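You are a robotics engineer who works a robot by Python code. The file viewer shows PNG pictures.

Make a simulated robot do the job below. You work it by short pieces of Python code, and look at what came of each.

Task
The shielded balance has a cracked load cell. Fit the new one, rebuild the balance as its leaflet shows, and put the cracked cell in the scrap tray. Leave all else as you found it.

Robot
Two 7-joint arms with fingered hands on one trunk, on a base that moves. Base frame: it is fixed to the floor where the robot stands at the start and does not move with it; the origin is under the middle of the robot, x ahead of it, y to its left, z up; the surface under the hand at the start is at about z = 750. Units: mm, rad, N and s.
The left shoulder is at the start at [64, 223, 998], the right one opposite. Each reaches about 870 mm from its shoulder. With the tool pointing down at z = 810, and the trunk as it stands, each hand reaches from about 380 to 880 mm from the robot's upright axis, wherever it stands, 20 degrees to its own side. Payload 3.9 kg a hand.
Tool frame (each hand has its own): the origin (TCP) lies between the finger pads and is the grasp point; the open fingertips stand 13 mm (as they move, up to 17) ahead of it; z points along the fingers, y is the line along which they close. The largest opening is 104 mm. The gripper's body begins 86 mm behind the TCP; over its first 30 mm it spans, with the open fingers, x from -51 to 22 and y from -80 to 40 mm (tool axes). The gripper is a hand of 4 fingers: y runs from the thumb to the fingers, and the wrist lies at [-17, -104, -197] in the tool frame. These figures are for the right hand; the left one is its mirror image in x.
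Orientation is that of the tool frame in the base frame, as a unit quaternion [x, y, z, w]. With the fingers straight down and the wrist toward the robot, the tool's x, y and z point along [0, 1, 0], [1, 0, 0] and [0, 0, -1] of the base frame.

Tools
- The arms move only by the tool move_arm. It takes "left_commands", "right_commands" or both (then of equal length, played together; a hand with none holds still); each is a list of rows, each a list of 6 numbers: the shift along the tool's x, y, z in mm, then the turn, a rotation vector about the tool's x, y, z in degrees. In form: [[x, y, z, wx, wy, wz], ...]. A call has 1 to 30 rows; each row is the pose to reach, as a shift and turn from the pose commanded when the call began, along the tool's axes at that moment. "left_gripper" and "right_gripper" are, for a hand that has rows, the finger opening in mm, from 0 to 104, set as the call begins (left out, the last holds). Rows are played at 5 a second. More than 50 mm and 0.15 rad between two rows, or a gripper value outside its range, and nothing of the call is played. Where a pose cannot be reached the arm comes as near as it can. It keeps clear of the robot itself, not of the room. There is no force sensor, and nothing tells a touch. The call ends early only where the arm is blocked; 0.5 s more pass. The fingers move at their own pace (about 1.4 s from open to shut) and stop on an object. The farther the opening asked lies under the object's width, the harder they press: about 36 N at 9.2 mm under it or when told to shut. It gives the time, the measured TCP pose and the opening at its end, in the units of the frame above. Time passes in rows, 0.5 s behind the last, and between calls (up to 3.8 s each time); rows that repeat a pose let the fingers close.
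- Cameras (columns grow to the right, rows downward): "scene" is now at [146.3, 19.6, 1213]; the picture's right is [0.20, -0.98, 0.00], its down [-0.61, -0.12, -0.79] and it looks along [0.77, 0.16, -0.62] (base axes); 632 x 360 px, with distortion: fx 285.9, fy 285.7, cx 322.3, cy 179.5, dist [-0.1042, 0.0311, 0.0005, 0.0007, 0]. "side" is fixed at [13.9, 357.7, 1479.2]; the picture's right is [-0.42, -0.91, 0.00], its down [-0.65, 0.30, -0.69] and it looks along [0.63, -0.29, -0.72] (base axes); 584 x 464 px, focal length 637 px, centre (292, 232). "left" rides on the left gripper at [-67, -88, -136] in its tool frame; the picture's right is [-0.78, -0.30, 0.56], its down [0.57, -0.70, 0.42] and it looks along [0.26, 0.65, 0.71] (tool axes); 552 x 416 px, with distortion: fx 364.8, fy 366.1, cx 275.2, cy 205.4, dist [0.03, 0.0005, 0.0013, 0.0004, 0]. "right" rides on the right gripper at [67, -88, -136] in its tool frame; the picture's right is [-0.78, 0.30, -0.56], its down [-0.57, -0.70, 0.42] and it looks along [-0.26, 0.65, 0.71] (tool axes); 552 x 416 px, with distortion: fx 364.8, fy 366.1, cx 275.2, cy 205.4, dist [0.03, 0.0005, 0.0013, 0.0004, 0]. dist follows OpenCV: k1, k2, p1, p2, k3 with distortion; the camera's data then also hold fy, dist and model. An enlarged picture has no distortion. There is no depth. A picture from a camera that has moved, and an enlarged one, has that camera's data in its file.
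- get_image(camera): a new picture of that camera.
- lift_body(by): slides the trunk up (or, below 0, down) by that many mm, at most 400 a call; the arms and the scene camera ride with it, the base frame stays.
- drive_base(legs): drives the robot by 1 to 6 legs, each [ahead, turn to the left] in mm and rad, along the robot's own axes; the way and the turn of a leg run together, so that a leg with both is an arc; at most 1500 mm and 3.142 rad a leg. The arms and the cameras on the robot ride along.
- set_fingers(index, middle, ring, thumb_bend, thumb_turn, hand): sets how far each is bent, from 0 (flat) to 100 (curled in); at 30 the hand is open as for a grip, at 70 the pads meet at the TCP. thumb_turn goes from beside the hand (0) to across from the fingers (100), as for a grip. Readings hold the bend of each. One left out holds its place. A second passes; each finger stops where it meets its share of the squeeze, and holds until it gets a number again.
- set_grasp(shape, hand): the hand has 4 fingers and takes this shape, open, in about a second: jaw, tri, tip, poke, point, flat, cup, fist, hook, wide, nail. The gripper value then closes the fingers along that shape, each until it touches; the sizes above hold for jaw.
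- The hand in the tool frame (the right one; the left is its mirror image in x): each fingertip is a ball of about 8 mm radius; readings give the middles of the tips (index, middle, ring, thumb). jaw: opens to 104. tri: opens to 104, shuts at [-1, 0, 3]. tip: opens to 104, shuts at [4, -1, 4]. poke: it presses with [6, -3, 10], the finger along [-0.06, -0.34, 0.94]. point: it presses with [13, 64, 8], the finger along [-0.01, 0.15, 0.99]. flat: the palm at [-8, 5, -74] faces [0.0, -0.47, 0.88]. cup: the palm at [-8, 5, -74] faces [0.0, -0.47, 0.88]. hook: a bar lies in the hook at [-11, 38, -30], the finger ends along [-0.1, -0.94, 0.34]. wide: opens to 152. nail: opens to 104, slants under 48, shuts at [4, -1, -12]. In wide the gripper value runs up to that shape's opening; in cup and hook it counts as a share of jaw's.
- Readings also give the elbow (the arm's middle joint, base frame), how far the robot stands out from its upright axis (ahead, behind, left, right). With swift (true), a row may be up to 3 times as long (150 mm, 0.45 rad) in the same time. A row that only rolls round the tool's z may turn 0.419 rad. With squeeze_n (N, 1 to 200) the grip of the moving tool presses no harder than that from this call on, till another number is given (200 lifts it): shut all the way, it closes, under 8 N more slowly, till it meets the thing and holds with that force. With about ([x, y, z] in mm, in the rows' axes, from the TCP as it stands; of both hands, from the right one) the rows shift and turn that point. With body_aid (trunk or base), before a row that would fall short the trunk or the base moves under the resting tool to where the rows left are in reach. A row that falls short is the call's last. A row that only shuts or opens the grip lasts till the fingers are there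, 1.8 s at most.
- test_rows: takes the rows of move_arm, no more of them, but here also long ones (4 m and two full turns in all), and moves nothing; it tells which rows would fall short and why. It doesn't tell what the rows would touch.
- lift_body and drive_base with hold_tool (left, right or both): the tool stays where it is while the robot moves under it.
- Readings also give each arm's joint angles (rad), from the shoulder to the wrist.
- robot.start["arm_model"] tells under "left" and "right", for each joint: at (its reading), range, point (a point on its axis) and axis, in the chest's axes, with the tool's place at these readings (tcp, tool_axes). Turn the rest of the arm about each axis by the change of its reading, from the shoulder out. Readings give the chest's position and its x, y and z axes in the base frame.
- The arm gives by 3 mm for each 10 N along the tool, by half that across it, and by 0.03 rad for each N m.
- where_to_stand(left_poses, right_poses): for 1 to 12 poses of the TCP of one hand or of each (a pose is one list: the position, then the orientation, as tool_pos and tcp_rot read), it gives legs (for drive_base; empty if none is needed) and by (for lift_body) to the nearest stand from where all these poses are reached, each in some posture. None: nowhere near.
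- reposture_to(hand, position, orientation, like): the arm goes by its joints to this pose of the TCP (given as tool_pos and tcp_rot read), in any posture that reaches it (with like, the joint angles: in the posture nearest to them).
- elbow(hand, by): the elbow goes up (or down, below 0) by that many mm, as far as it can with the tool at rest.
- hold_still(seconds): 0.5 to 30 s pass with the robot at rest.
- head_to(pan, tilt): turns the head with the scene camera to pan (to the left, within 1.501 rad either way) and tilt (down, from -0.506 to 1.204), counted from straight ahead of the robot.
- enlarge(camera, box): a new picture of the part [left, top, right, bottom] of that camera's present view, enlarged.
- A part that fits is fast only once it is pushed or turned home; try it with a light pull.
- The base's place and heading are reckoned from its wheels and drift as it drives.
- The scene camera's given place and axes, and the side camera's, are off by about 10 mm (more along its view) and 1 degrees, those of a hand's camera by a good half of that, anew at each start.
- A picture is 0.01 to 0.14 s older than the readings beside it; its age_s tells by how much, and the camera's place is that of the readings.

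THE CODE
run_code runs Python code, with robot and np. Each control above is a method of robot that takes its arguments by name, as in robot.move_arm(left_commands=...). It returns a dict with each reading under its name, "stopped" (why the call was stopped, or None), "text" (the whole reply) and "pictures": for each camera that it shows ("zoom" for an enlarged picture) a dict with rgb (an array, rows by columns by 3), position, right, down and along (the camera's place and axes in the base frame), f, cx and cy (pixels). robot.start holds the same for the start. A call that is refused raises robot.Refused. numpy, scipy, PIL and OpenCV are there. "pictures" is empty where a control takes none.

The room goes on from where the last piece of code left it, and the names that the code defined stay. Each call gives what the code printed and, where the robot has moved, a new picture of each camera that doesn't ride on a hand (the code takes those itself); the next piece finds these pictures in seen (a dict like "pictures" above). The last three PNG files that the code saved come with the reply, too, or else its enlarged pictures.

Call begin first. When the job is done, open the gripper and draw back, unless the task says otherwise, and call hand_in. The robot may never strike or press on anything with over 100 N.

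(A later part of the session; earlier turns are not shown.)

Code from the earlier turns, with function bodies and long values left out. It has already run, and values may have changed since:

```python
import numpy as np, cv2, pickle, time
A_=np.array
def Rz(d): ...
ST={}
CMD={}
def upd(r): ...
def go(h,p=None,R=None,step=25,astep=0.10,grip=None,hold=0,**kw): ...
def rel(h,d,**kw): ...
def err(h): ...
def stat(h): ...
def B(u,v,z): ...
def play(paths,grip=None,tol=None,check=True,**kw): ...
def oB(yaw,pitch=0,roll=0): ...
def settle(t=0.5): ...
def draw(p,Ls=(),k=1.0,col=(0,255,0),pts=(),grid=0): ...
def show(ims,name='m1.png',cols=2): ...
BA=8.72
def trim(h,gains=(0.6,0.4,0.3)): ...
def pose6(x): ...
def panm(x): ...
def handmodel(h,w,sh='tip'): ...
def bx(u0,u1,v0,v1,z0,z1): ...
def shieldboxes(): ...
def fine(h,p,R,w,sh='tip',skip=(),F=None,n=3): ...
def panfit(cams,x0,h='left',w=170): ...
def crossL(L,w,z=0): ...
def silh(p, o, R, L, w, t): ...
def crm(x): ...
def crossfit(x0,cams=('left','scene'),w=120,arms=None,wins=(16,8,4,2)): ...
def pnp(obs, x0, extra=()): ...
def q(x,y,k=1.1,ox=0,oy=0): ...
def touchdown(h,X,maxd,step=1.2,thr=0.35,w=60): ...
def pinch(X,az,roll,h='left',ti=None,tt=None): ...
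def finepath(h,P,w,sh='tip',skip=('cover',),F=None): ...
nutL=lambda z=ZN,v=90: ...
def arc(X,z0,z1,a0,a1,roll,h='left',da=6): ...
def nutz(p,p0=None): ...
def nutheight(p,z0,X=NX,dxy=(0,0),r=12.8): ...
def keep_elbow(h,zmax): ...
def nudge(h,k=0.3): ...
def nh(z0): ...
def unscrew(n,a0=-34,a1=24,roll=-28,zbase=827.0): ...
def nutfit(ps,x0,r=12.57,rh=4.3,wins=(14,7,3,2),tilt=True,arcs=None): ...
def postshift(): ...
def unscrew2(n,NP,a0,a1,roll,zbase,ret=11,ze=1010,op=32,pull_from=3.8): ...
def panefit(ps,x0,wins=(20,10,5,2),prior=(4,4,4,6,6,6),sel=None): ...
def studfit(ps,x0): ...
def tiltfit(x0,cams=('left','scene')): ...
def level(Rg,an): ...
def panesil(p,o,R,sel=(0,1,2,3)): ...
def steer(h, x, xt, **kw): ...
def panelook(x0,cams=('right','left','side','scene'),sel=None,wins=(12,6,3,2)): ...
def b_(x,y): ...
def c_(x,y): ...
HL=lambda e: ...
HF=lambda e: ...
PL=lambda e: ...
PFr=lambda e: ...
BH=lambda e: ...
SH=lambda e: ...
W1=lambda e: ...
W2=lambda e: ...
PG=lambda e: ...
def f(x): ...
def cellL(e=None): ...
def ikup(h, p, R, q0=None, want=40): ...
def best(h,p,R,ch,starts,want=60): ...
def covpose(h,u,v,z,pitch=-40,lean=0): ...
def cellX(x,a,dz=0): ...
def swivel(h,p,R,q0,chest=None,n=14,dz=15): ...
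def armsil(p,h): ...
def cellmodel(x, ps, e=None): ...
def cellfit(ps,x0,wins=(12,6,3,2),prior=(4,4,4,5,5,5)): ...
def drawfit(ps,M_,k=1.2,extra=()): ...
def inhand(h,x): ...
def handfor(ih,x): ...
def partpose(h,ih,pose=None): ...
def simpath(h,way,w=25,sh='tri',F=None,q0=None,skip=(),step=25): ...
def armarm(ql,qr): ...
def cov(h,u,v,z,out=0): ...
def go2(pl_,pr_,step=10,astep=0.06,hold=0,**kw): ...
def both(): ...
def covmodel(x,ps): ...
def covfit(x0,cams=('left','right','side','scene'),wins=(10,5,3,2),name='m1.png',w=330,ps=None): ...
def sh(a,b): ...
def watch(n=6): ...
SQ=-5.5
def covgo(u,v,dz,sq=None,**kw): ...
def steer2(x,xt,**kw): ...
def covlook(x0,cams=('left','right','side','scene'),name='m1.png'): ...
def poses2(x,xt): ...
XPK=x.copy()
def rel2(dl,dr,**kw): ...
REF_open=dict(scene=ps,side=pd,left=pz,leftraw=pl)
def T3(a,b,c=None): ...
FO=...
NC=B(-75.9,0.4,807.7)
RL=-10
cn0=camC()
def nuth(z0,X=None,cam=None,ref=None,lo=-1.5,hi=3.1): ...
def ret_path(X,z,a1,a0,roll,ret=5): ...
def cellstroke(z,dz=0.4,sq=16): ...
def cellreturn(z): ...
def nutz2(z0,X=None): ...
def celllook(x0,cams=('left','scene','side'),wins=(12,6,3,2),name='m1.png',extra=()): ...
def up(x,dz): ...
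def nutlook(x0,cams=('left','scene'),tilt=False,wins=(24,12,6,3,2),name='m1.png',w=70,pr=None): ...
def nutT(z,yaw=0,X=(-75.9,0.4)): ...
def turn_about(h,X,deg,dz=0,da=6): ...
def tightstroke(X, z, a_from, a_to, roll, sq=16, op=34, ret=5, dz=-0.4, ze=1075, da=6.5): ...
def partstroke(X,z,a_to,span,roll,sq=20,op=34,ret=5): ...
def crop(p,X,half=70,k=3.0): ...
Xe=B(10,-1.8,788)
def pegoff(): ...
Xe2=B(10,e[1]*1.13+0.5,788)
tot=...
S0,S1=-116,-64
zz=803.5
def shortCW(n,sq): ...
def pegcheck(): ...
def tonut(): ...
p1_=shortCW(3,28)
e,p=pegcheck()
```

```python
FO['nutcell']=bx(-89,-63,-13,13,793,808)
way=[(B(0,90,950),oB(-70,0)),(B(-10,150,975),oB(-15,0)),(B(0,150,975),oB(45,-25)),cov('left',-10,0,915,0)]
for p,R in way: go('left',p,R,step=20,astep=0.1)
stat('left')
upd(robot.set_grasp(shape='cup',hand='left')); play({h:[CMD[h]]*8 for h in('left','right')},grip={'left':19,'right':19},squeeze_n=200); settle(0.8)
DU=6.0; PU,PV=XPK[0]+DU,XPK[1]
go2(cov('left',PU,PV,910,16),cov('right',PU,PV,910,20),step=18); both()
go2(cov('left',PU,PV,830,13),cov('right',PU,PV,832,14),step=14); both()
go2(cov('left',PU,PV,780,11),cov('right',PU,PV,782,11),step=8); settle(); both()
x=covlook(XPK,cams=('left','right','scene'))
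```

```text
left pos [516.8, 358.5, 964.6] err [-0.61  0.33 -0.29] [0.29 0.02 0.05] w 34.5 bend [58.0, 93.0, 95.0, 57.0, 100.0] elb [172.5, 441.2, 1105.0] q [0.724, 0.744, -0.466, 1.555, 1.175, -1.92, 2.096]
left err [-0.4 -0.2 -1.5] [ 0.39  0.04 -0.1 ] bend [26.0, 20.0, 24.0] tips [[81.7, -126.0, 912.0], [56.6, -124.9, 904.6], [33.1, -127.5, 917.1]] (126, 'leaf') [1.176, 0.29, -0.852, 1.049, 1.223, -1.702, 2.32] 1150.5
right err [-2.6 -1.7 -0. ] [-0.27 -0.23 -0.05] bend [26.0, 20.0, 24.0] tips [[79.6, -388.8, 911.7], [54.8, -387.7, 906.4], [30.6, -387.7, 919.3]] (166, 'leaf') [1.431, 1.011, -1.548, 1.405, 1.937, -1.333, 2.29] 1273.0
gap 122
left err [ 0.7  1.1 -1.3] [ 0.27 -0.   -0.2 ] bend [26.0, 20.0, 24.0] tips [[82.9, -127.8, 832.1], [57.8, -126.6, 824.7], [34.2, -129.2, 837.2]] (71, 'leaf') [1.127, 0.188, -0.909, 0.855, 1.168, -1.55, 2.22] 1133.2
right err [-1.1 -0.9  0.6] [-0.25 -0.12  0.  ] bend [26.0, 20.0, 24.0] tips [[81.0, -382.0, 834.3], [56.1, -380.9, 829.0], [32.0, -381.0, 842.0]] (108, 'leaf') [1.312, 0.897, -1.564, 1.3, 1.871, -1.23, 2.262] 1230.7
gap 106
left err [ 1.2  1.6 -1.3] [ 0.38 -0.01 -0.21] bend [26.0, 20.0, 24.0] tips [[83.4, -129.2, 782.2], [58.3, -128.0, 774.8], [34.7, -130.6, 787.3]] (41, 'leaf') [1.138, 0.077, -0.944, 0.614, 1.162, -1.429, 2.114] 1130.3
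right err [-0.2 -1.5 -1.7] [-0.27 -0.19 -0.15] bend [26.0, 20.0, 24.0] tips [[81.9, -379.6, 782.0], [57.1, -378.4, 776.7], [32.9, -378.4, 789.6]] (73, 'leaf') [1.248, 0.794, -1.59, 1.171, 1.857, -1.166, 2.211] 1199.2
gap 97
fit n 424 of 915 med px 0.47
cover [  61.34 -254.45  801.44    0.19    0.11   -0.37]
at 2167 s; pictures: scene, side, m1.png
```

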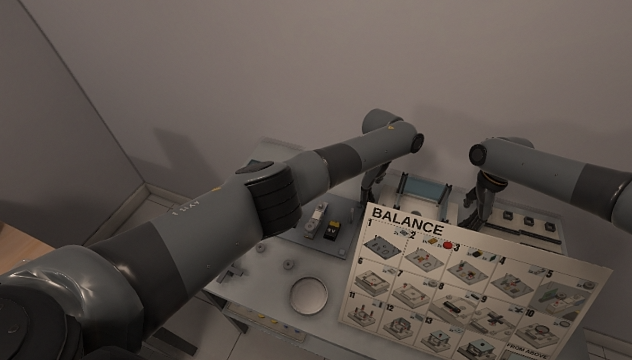

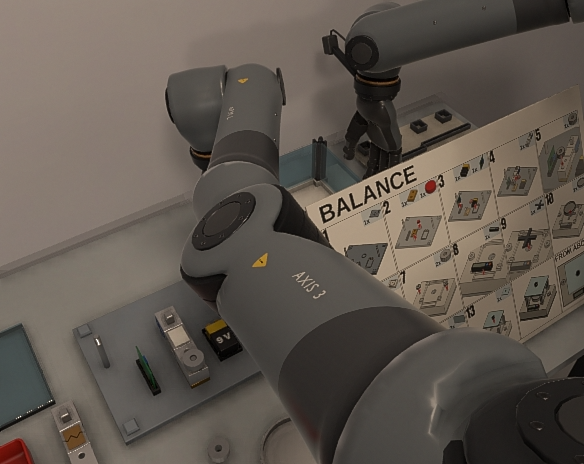

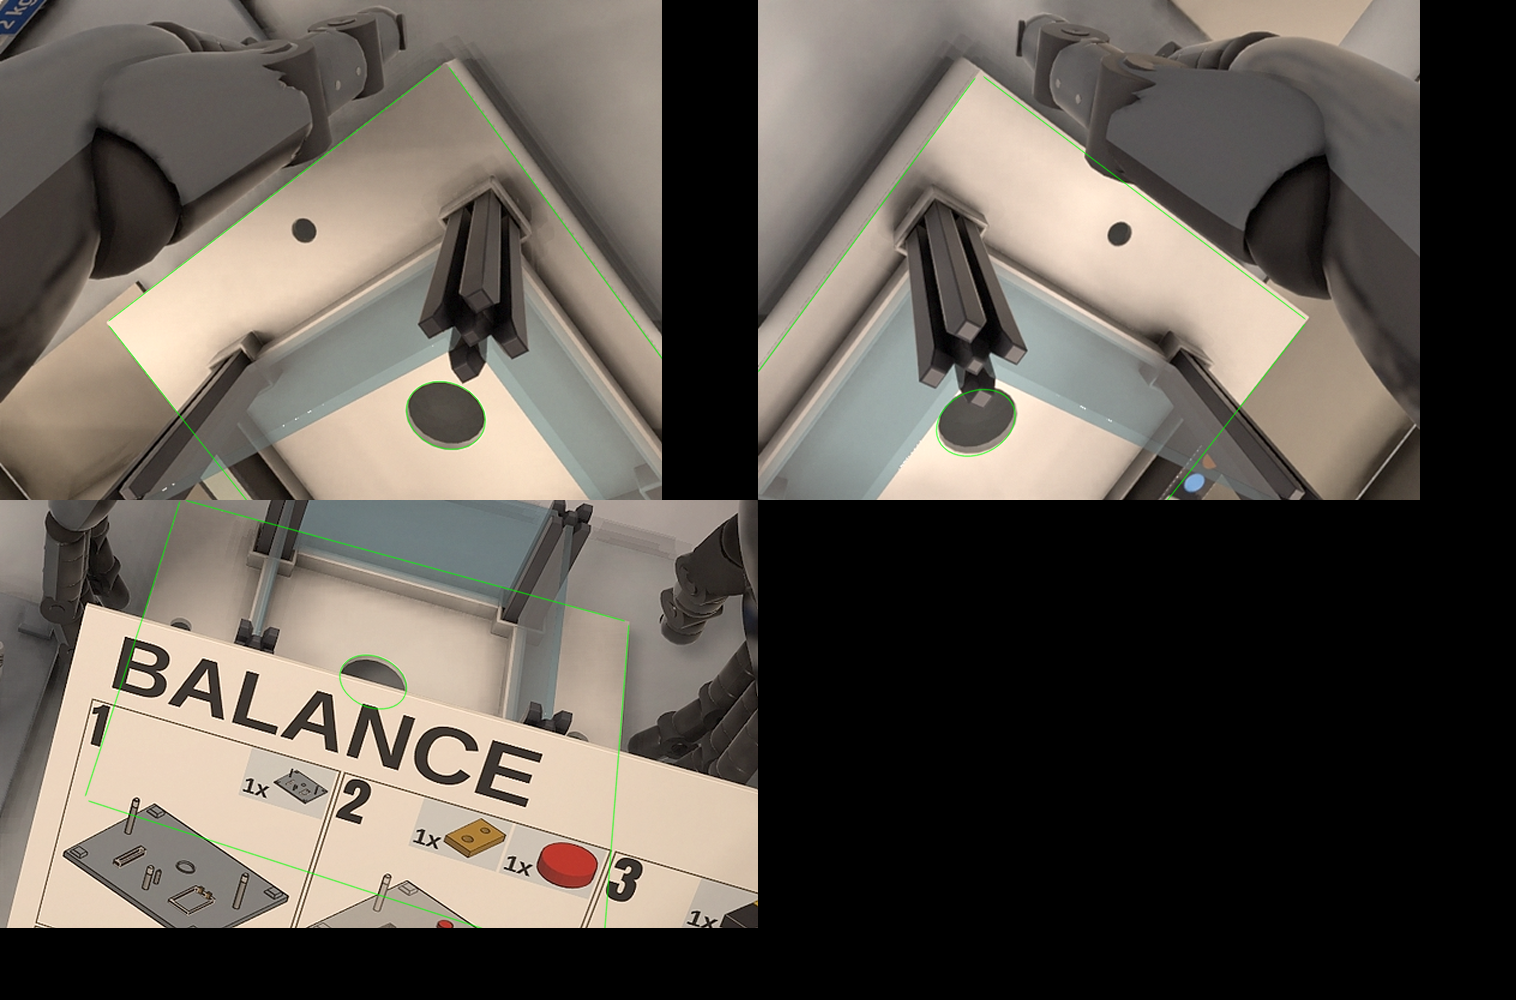

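```python
for out,st in((4,3),(-1,1.5),(SQ,1.2)):
    go2(cov('left',PU,PV-0.5,780,out),cov('right',PU,PV-0.5,782,out),step=st)
settle(); both()
rel2([0,0,11],[0,0,11],step=1.6); x=XPK+[0,0,9,0,0,0]
for k in range(3):
    settle(1.5); x=covlook(x,cams=('left','right','scene'))
both()
```

```text
left err [ 0.5  6.3 -2.3] [ 1.26  0.14 -0.35] bend [26.0, 20.0, 24.0] tips [[82.0, -140.9, 781.5], [58.1, -140.7, 775.9], [33.6, -140.6, 786.3]] (36, 'leaf') [1.18, 0.01, -0.956, 0.51, 1.168, -1.414, 2.098] 1136.2
right err [-0.3 -6.1 -2.1] [-0.74  0.16  0.02] bend [26.0, 20.0, 23.0] tips [[80.6, -368.3, 782.2], [56.4, -369.4, 776.6], [33.1, -368.6, 790.1]] (74, 'leaf') [1.255, 0.766, -1.588, 1.159, 1.848, -1.178, 2.232] 1205.5
gap 67
fit n 468 of 915 med px 0.45
cover [  62.23 -255.75  810.86   -0.02    0.23   -0.08]
fit n 473 of 915 med px 0.52
cover [  62.31 -255.81  810.6    -0.21    0.63   -0.12]
fit n 474 of 915 med px 0.46
cover [  62.62 -255.9   810.68    0.16    1.41   -0.11]
left err [ 1.7  6.1 -3.1] [ 1.   -0.01 -0.14] bend [26.0, 20.0, 24.0] tips [[83.7, -140.7, 792.2], [59.2, -141.2, 785.9], [34.5, -141.8, 797.9]] (42, 'leaf') [1.155, 0.056, -0.939, 0.614, 1.148, -1.45, 2.138] 1130.1
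right err [ 1.  -8.5 -1.6] [-0.61  0.01  0.07] bend [26.0, 20.0, 24.0] tips [[83.1, -370.9, 794.7], [57.4, -372.1, 787.9], [34.5, -369.2, 800.6]] (81, 'leaf') [1.265, 0.791, -1.581, 1.189, 1.848, -1.189, 2.239] 1206.6
gap 72
at 2177 s; pictures: scene, side, m1.png
```

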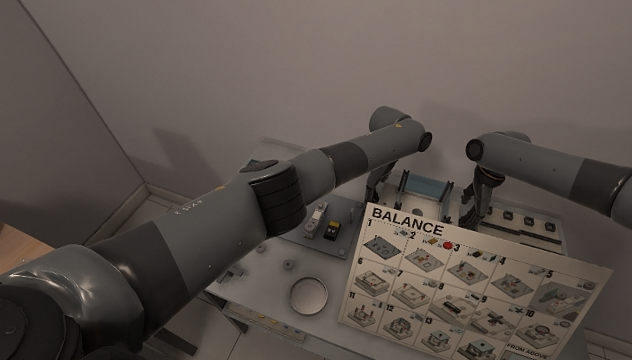

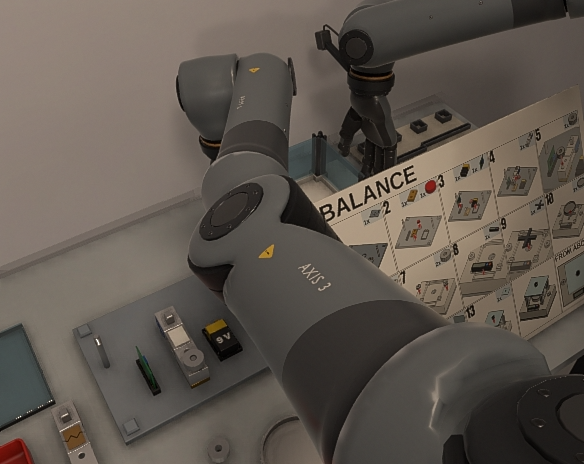

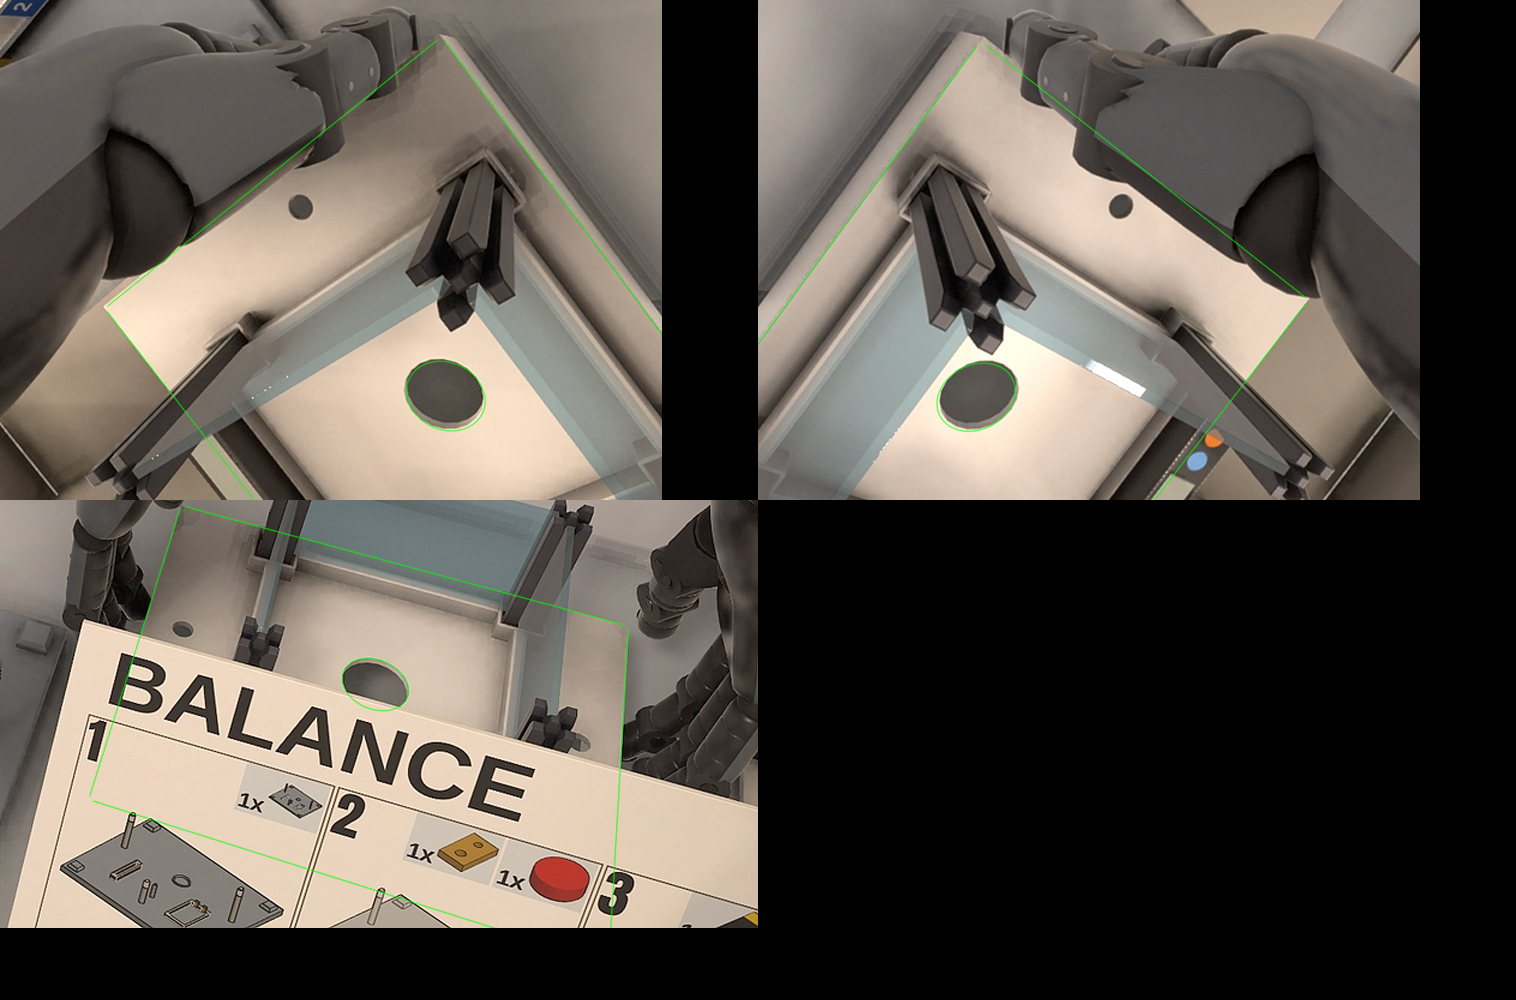

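```python
xa=A_([62,-255,903.,0,-0.3,0]); xb=A_([40,-70,905.,0,-0.8,0]); xc_=A_([0,0,900.,0,-1.2,0])
steer2(x,xa,step=14); steer2(xa,xb,step=20); steer2(xb,xc_,step=16); both()
x=covlook(A_([0,0,900,0,0,0.]))
```

```text
left err [ 2.1  5.7 -2.9] [ 0.78  0.37 -0.27] bend [26.0, 19.0, 24.0] tips [[21.9, 114.6, 882.1], [-2.7, 113.4, 872.7], [-27.3, 113.4, 885.4]] (226, 'leaf') [0.791, 0.848, -0.691, 1.508, 1.279, -1.691, 2.094] 1124.9
right err [ 2.  -7.  -0.4] [-1.06  0.35  0.15] bend [26.0, 20.0, 23.0] tips [[22.1, -113.8, 886.8], [-3.2, -114.2, 878.0], [-26.6, -113.8, 891.1]] (105, 'leaf') [1.531, 0.433, -1.562, 1.283, 1.834, -1.225, 2.761] 1248.3
gap 93
fit n 852 of 1220 med px 0.47
cover [  0.46   0.53 898.26  -0.39  -1.55   0.26]
at 2185 s; pictures: scene, side, m1.png
```

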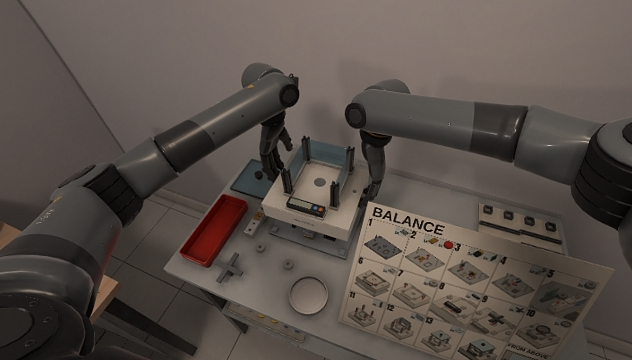

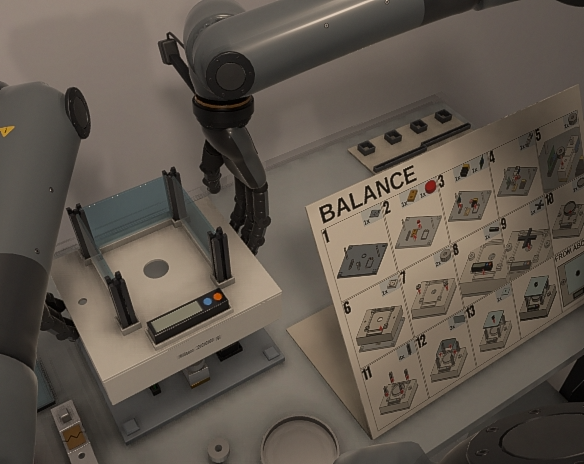

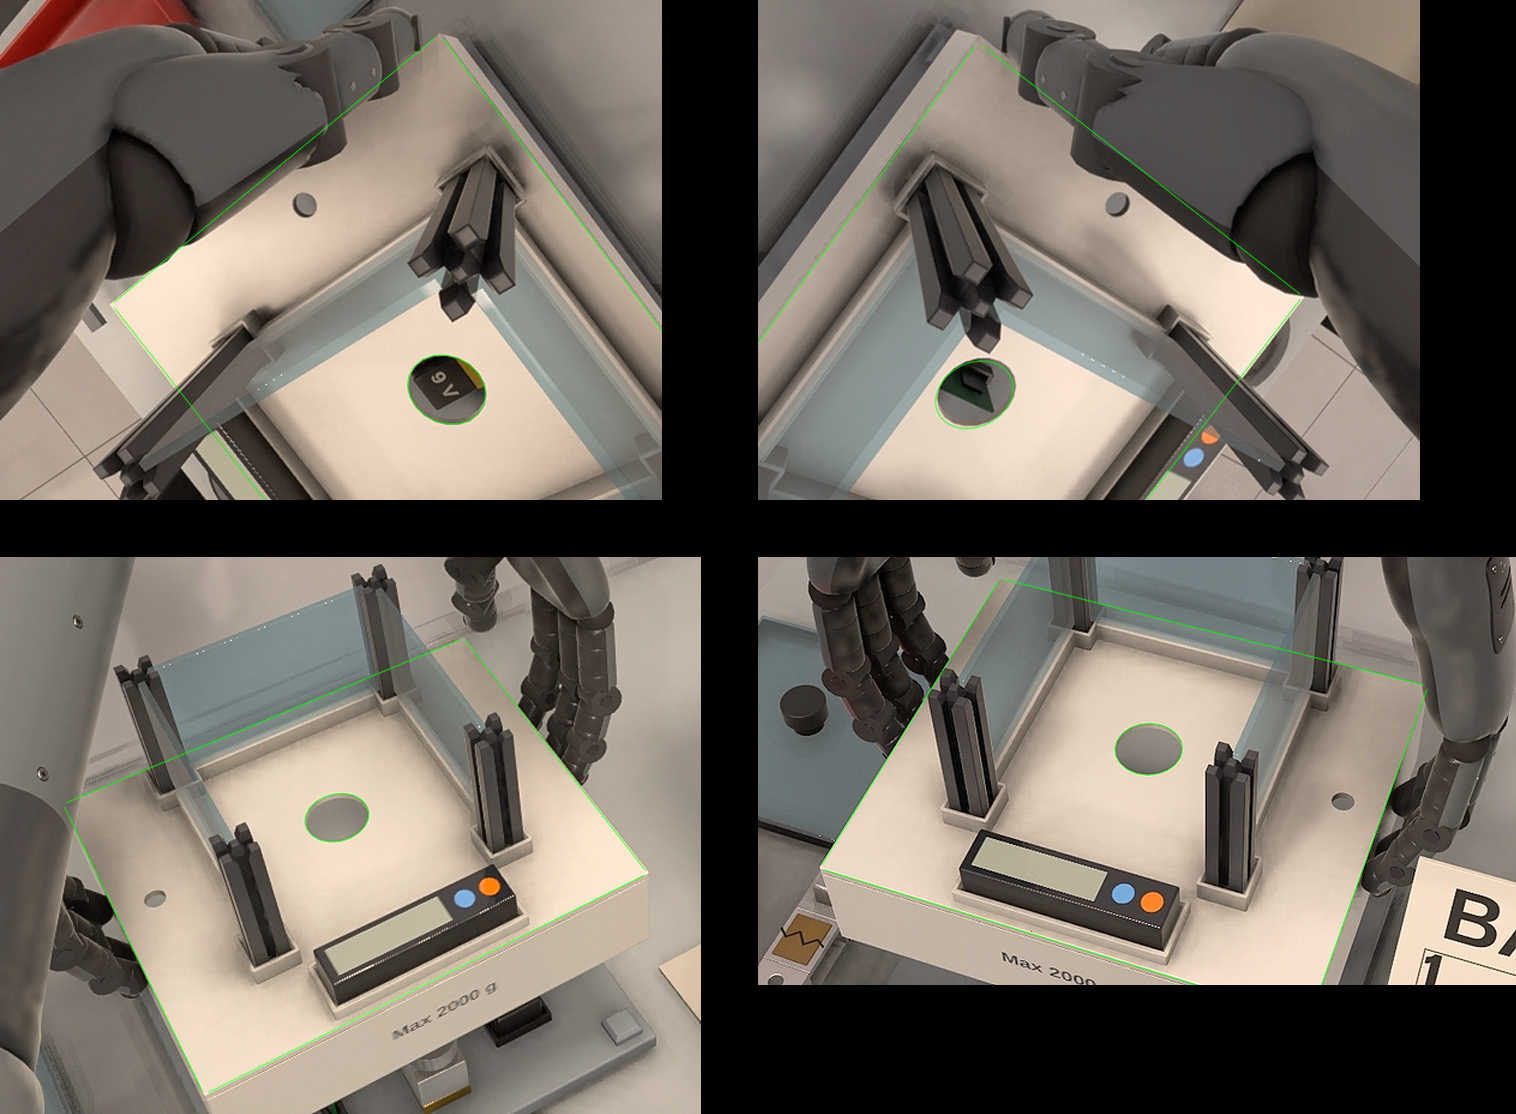

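```python
XC0=A_([0.05,-0.1,815.8,0.1,-0.2,0.])
steer2(x,up(XC0,60),step=10,astep=0.012); x=up(XC0,60); steer2(x,up(XC0,24),step=7); settle(); both()
x=covlook(up(XC0,24))
```

```text
left err [ 0.8  4.6 -1.7] [ 1.11 -0.16 -0.3 ] bend [26.0, 20.0, 24.0] tips [[20.8, 113.0, 825.6], [-3.9, 113.7, 818.6], [-28.8, 111.2, 829.7]] (199, 'leaf') [0.761, 0.784, -0.752, 1.408, 1.215, -1.611, 2.047] 1107.6
right err [-0.7 -8.4 -0.4] [-0.83 -0.08  0.15] bend [26.0, 20.0, 24.0] tips [[18.6, -115.6, 826.8], [-6.4, -115.9, 819.8], [-29.6, -113.8, 832.9]] (73, 'leaf') [1.431, 0.365, -1.585, 1.187, 1.789, -1.164, 2.714] 1213.7
gap 91
fit n 796 of 1220 med px 0.46
cover [ -1.21  -0.73 840.79   0.14   1.03  -0.24]
at 2188 s; pictures: scene, side, m1.png
```

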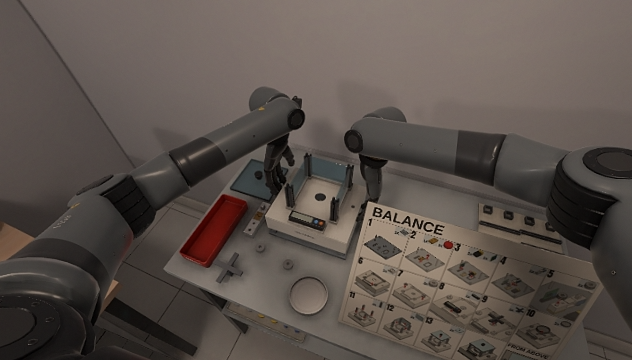

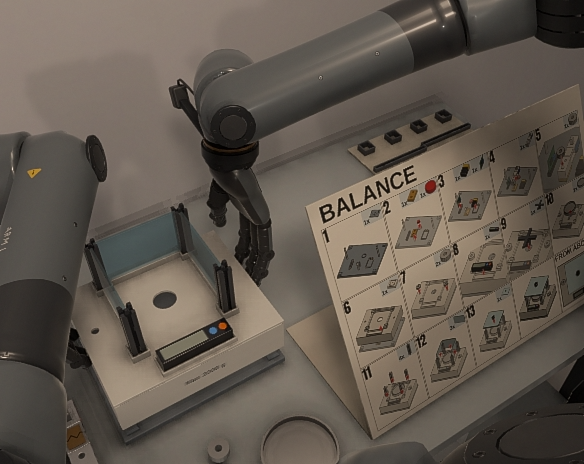

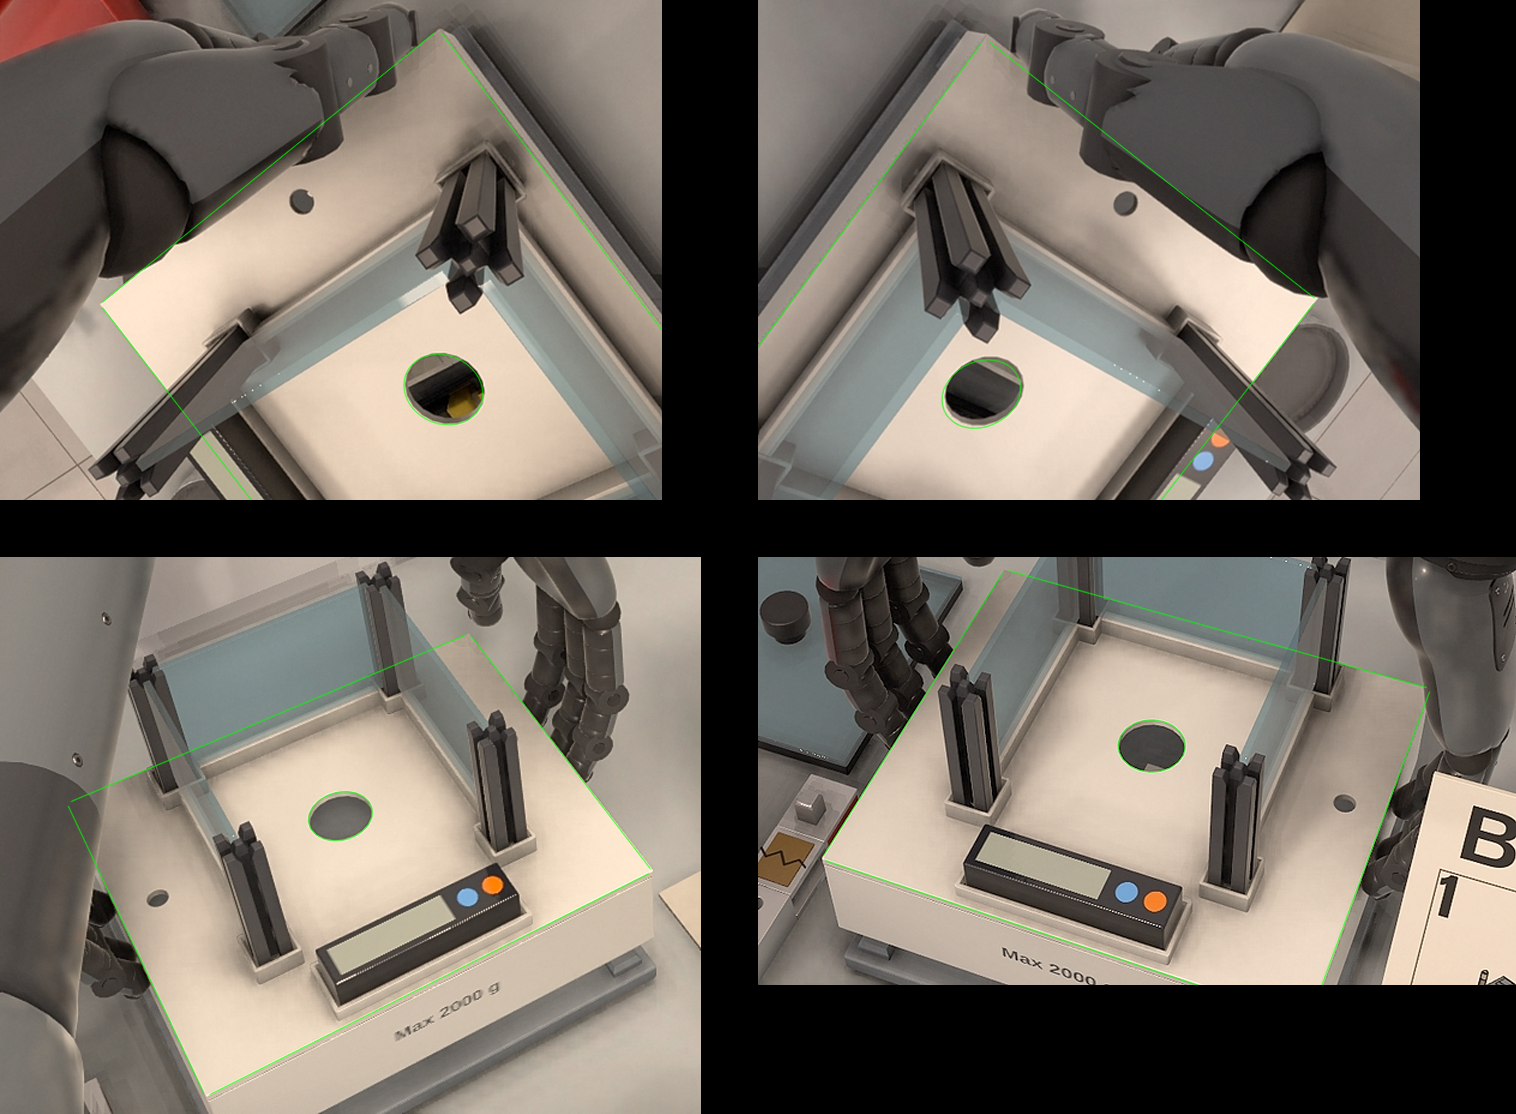

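```python
steer2(x,up(XC0,18.5),step=2.5,astep=0.008); settle(); x=covlook(up(XC0,18.5),name='m0.png')
def holeerr(x):
    o,R=pose6(x); o0,R0=pose6(XC0); return np.round([((o+R@[0,s*90,0])-(o0+R0@[0,s*90,0]))@Rz(BA) for s in(1,-1)],2)
print(holeerr(x))
if np.abs(holeerr(x)[:,:2]).max()<1.8:
    xm=0.5*(x+up(XC0,x[2]-XC0[2])); steer2(xm,up(XC0,x[2]-XC0[2]-1)); rel2([0,0,-6.5],[0,0,-6.5],step=1.3); settle(); x=covlook(up(XC0,x[2]-XC0[2]-7.5)); print(holeerr(x)); both()
```

```text
fit n 791 of 1220 med px 0.48
cover [ -0.67   1.08 833.18   0.39  -0.64   0.59]
[[-1.65  1.17 17.83]
 [ 0.2   1.19 16.93]]
fit n 792 of 1220 med px 0.55
cover [  0.59   0.25 825.48   0.46  -0.16   0.23]
[[ 0.18  0.35 10.25]
 [ 0.91  0.36  9.1 ]]
left err [-0.9  6.6 -2. ] [ 0.99  0.09 -0.03] bend [26.0, 20.0, 24.0] tips [[20.6, 115.0, 811.2], [-4.6, 115.4, 802.4], [-29.1, 113.5, 813.8]] (193, 'leaf') [0.742, 0.771, -0.759, 1.391, 1.194, -1.569, 2.033] 1102.4
right err [ 0.2 -5.5 -3.9] [-1.13 -0.07  0.29] bend [26.0, 20.0, 24.0] tips [[21.5, -112.9, 810.3], [-3.4, -113.4, 802.8], [-27.4, -112.8, 815.8]] (61, 'leaf') [1.426, 0.333, -1.621, 1.154, 1.782, -1.131, 2.709] 1205.4
gap 88
at 2193 s; pictures: scene, side, m0.png, m1.png
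```

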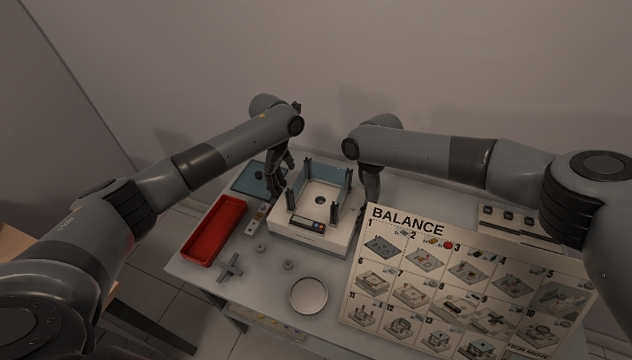

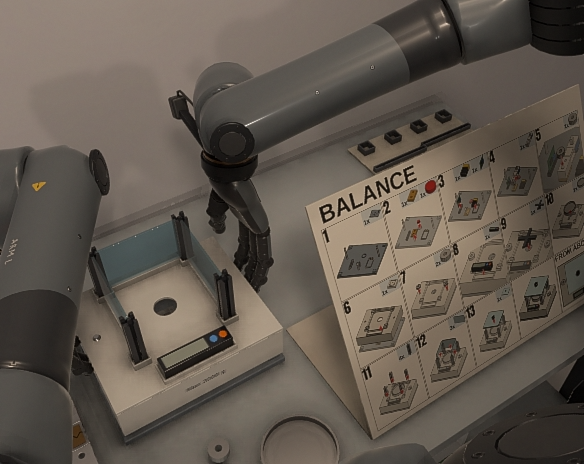

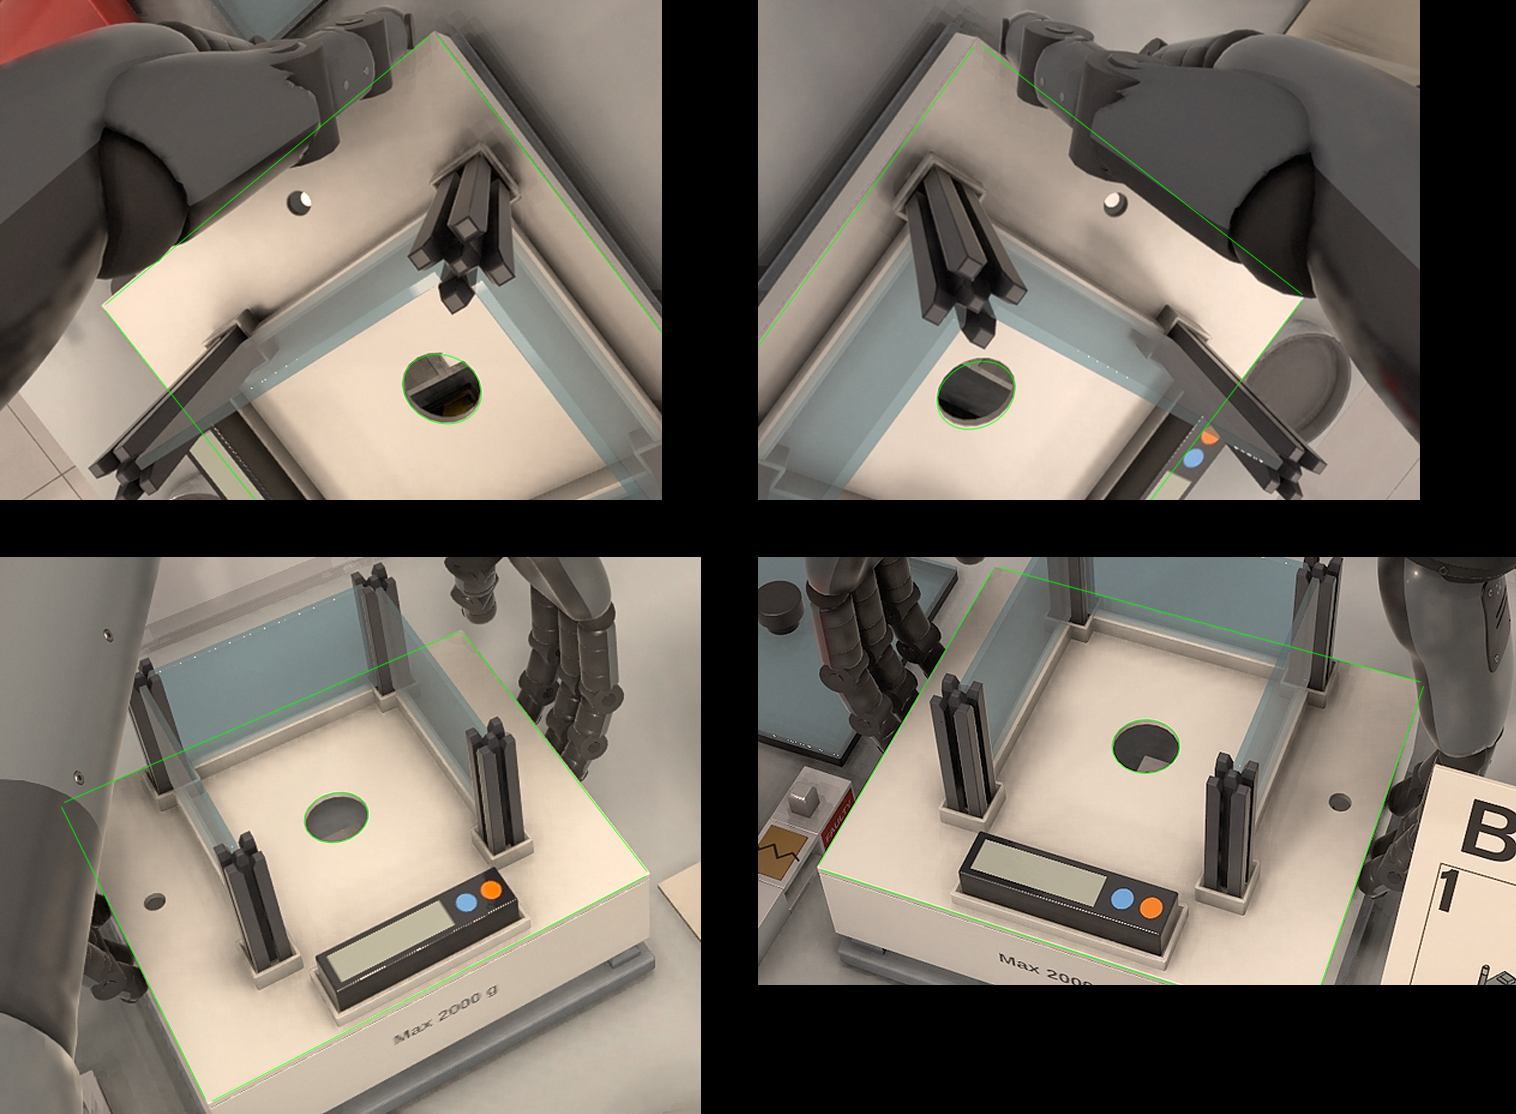

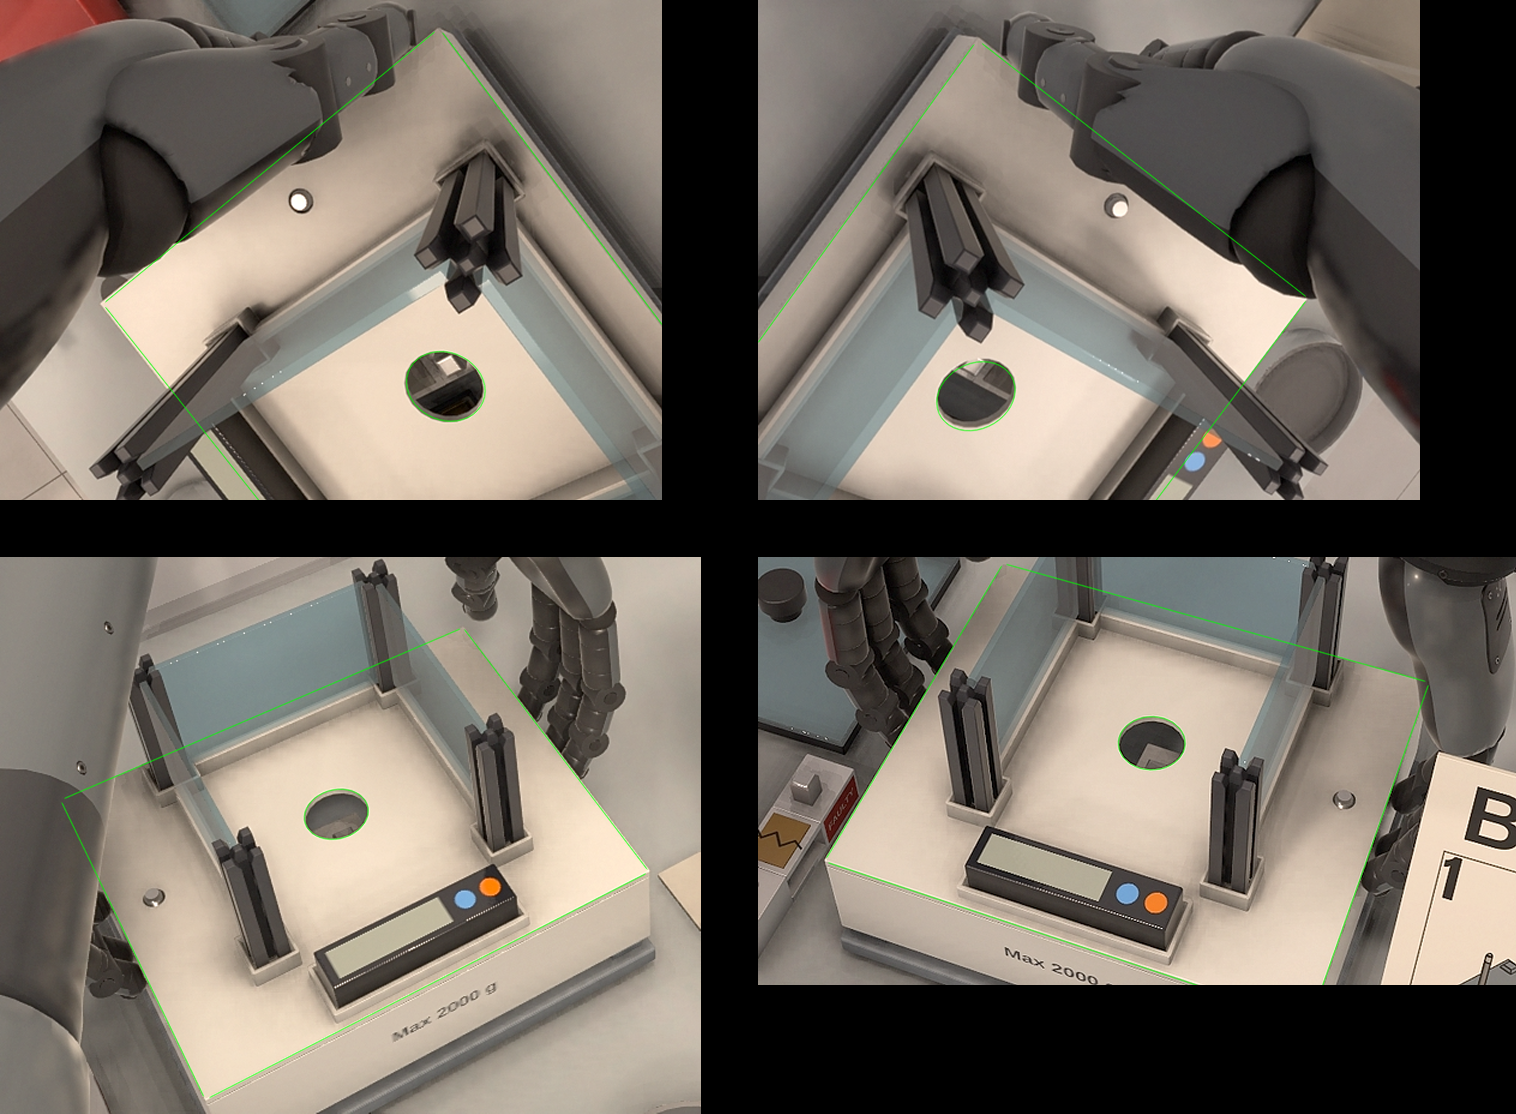

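```python
steer2(x,up(XC0,5),step=1.5); rel2([0,0,-6.5],[0,0,-6.5],step=1.3); settle(); x=covlook(XC0); both()
```

```text
fit n 785 of 1220 med px 0.51
cover [ -0.18   0.28 815.93   0.18  -0.14  -0.01]
left err [-0.2  7.8 -1. ] [1.24 0.09 0.1 ] bend [26.0, 20.0, 24.0] tips [[21.0, 114.9, 800.8], [-3.5, 115.5, 792.4], [-28.1, 115.0, 803.8]] (191, 'leaf') [0.738, 0.757, -0.768, 1.365, 1.185, -1.55, 2.018] 1097.1
right err [-0.4 -6.9 -0.3] [-0.76 -0.07  0.63] bend [27.0, 20.0, 24.0] tips [[20.1, -114.5, 803.1], [-5.0, -114.6, 796.0], [-28.5, -113.6, 807.1]] (52, 'leaf') [1.41, 0.319, -1.627, 1.136, 1.772, -1.122, 2.704] 1200.0
gap 88
at 2196 s; pictures: scene, side, m1.png
```

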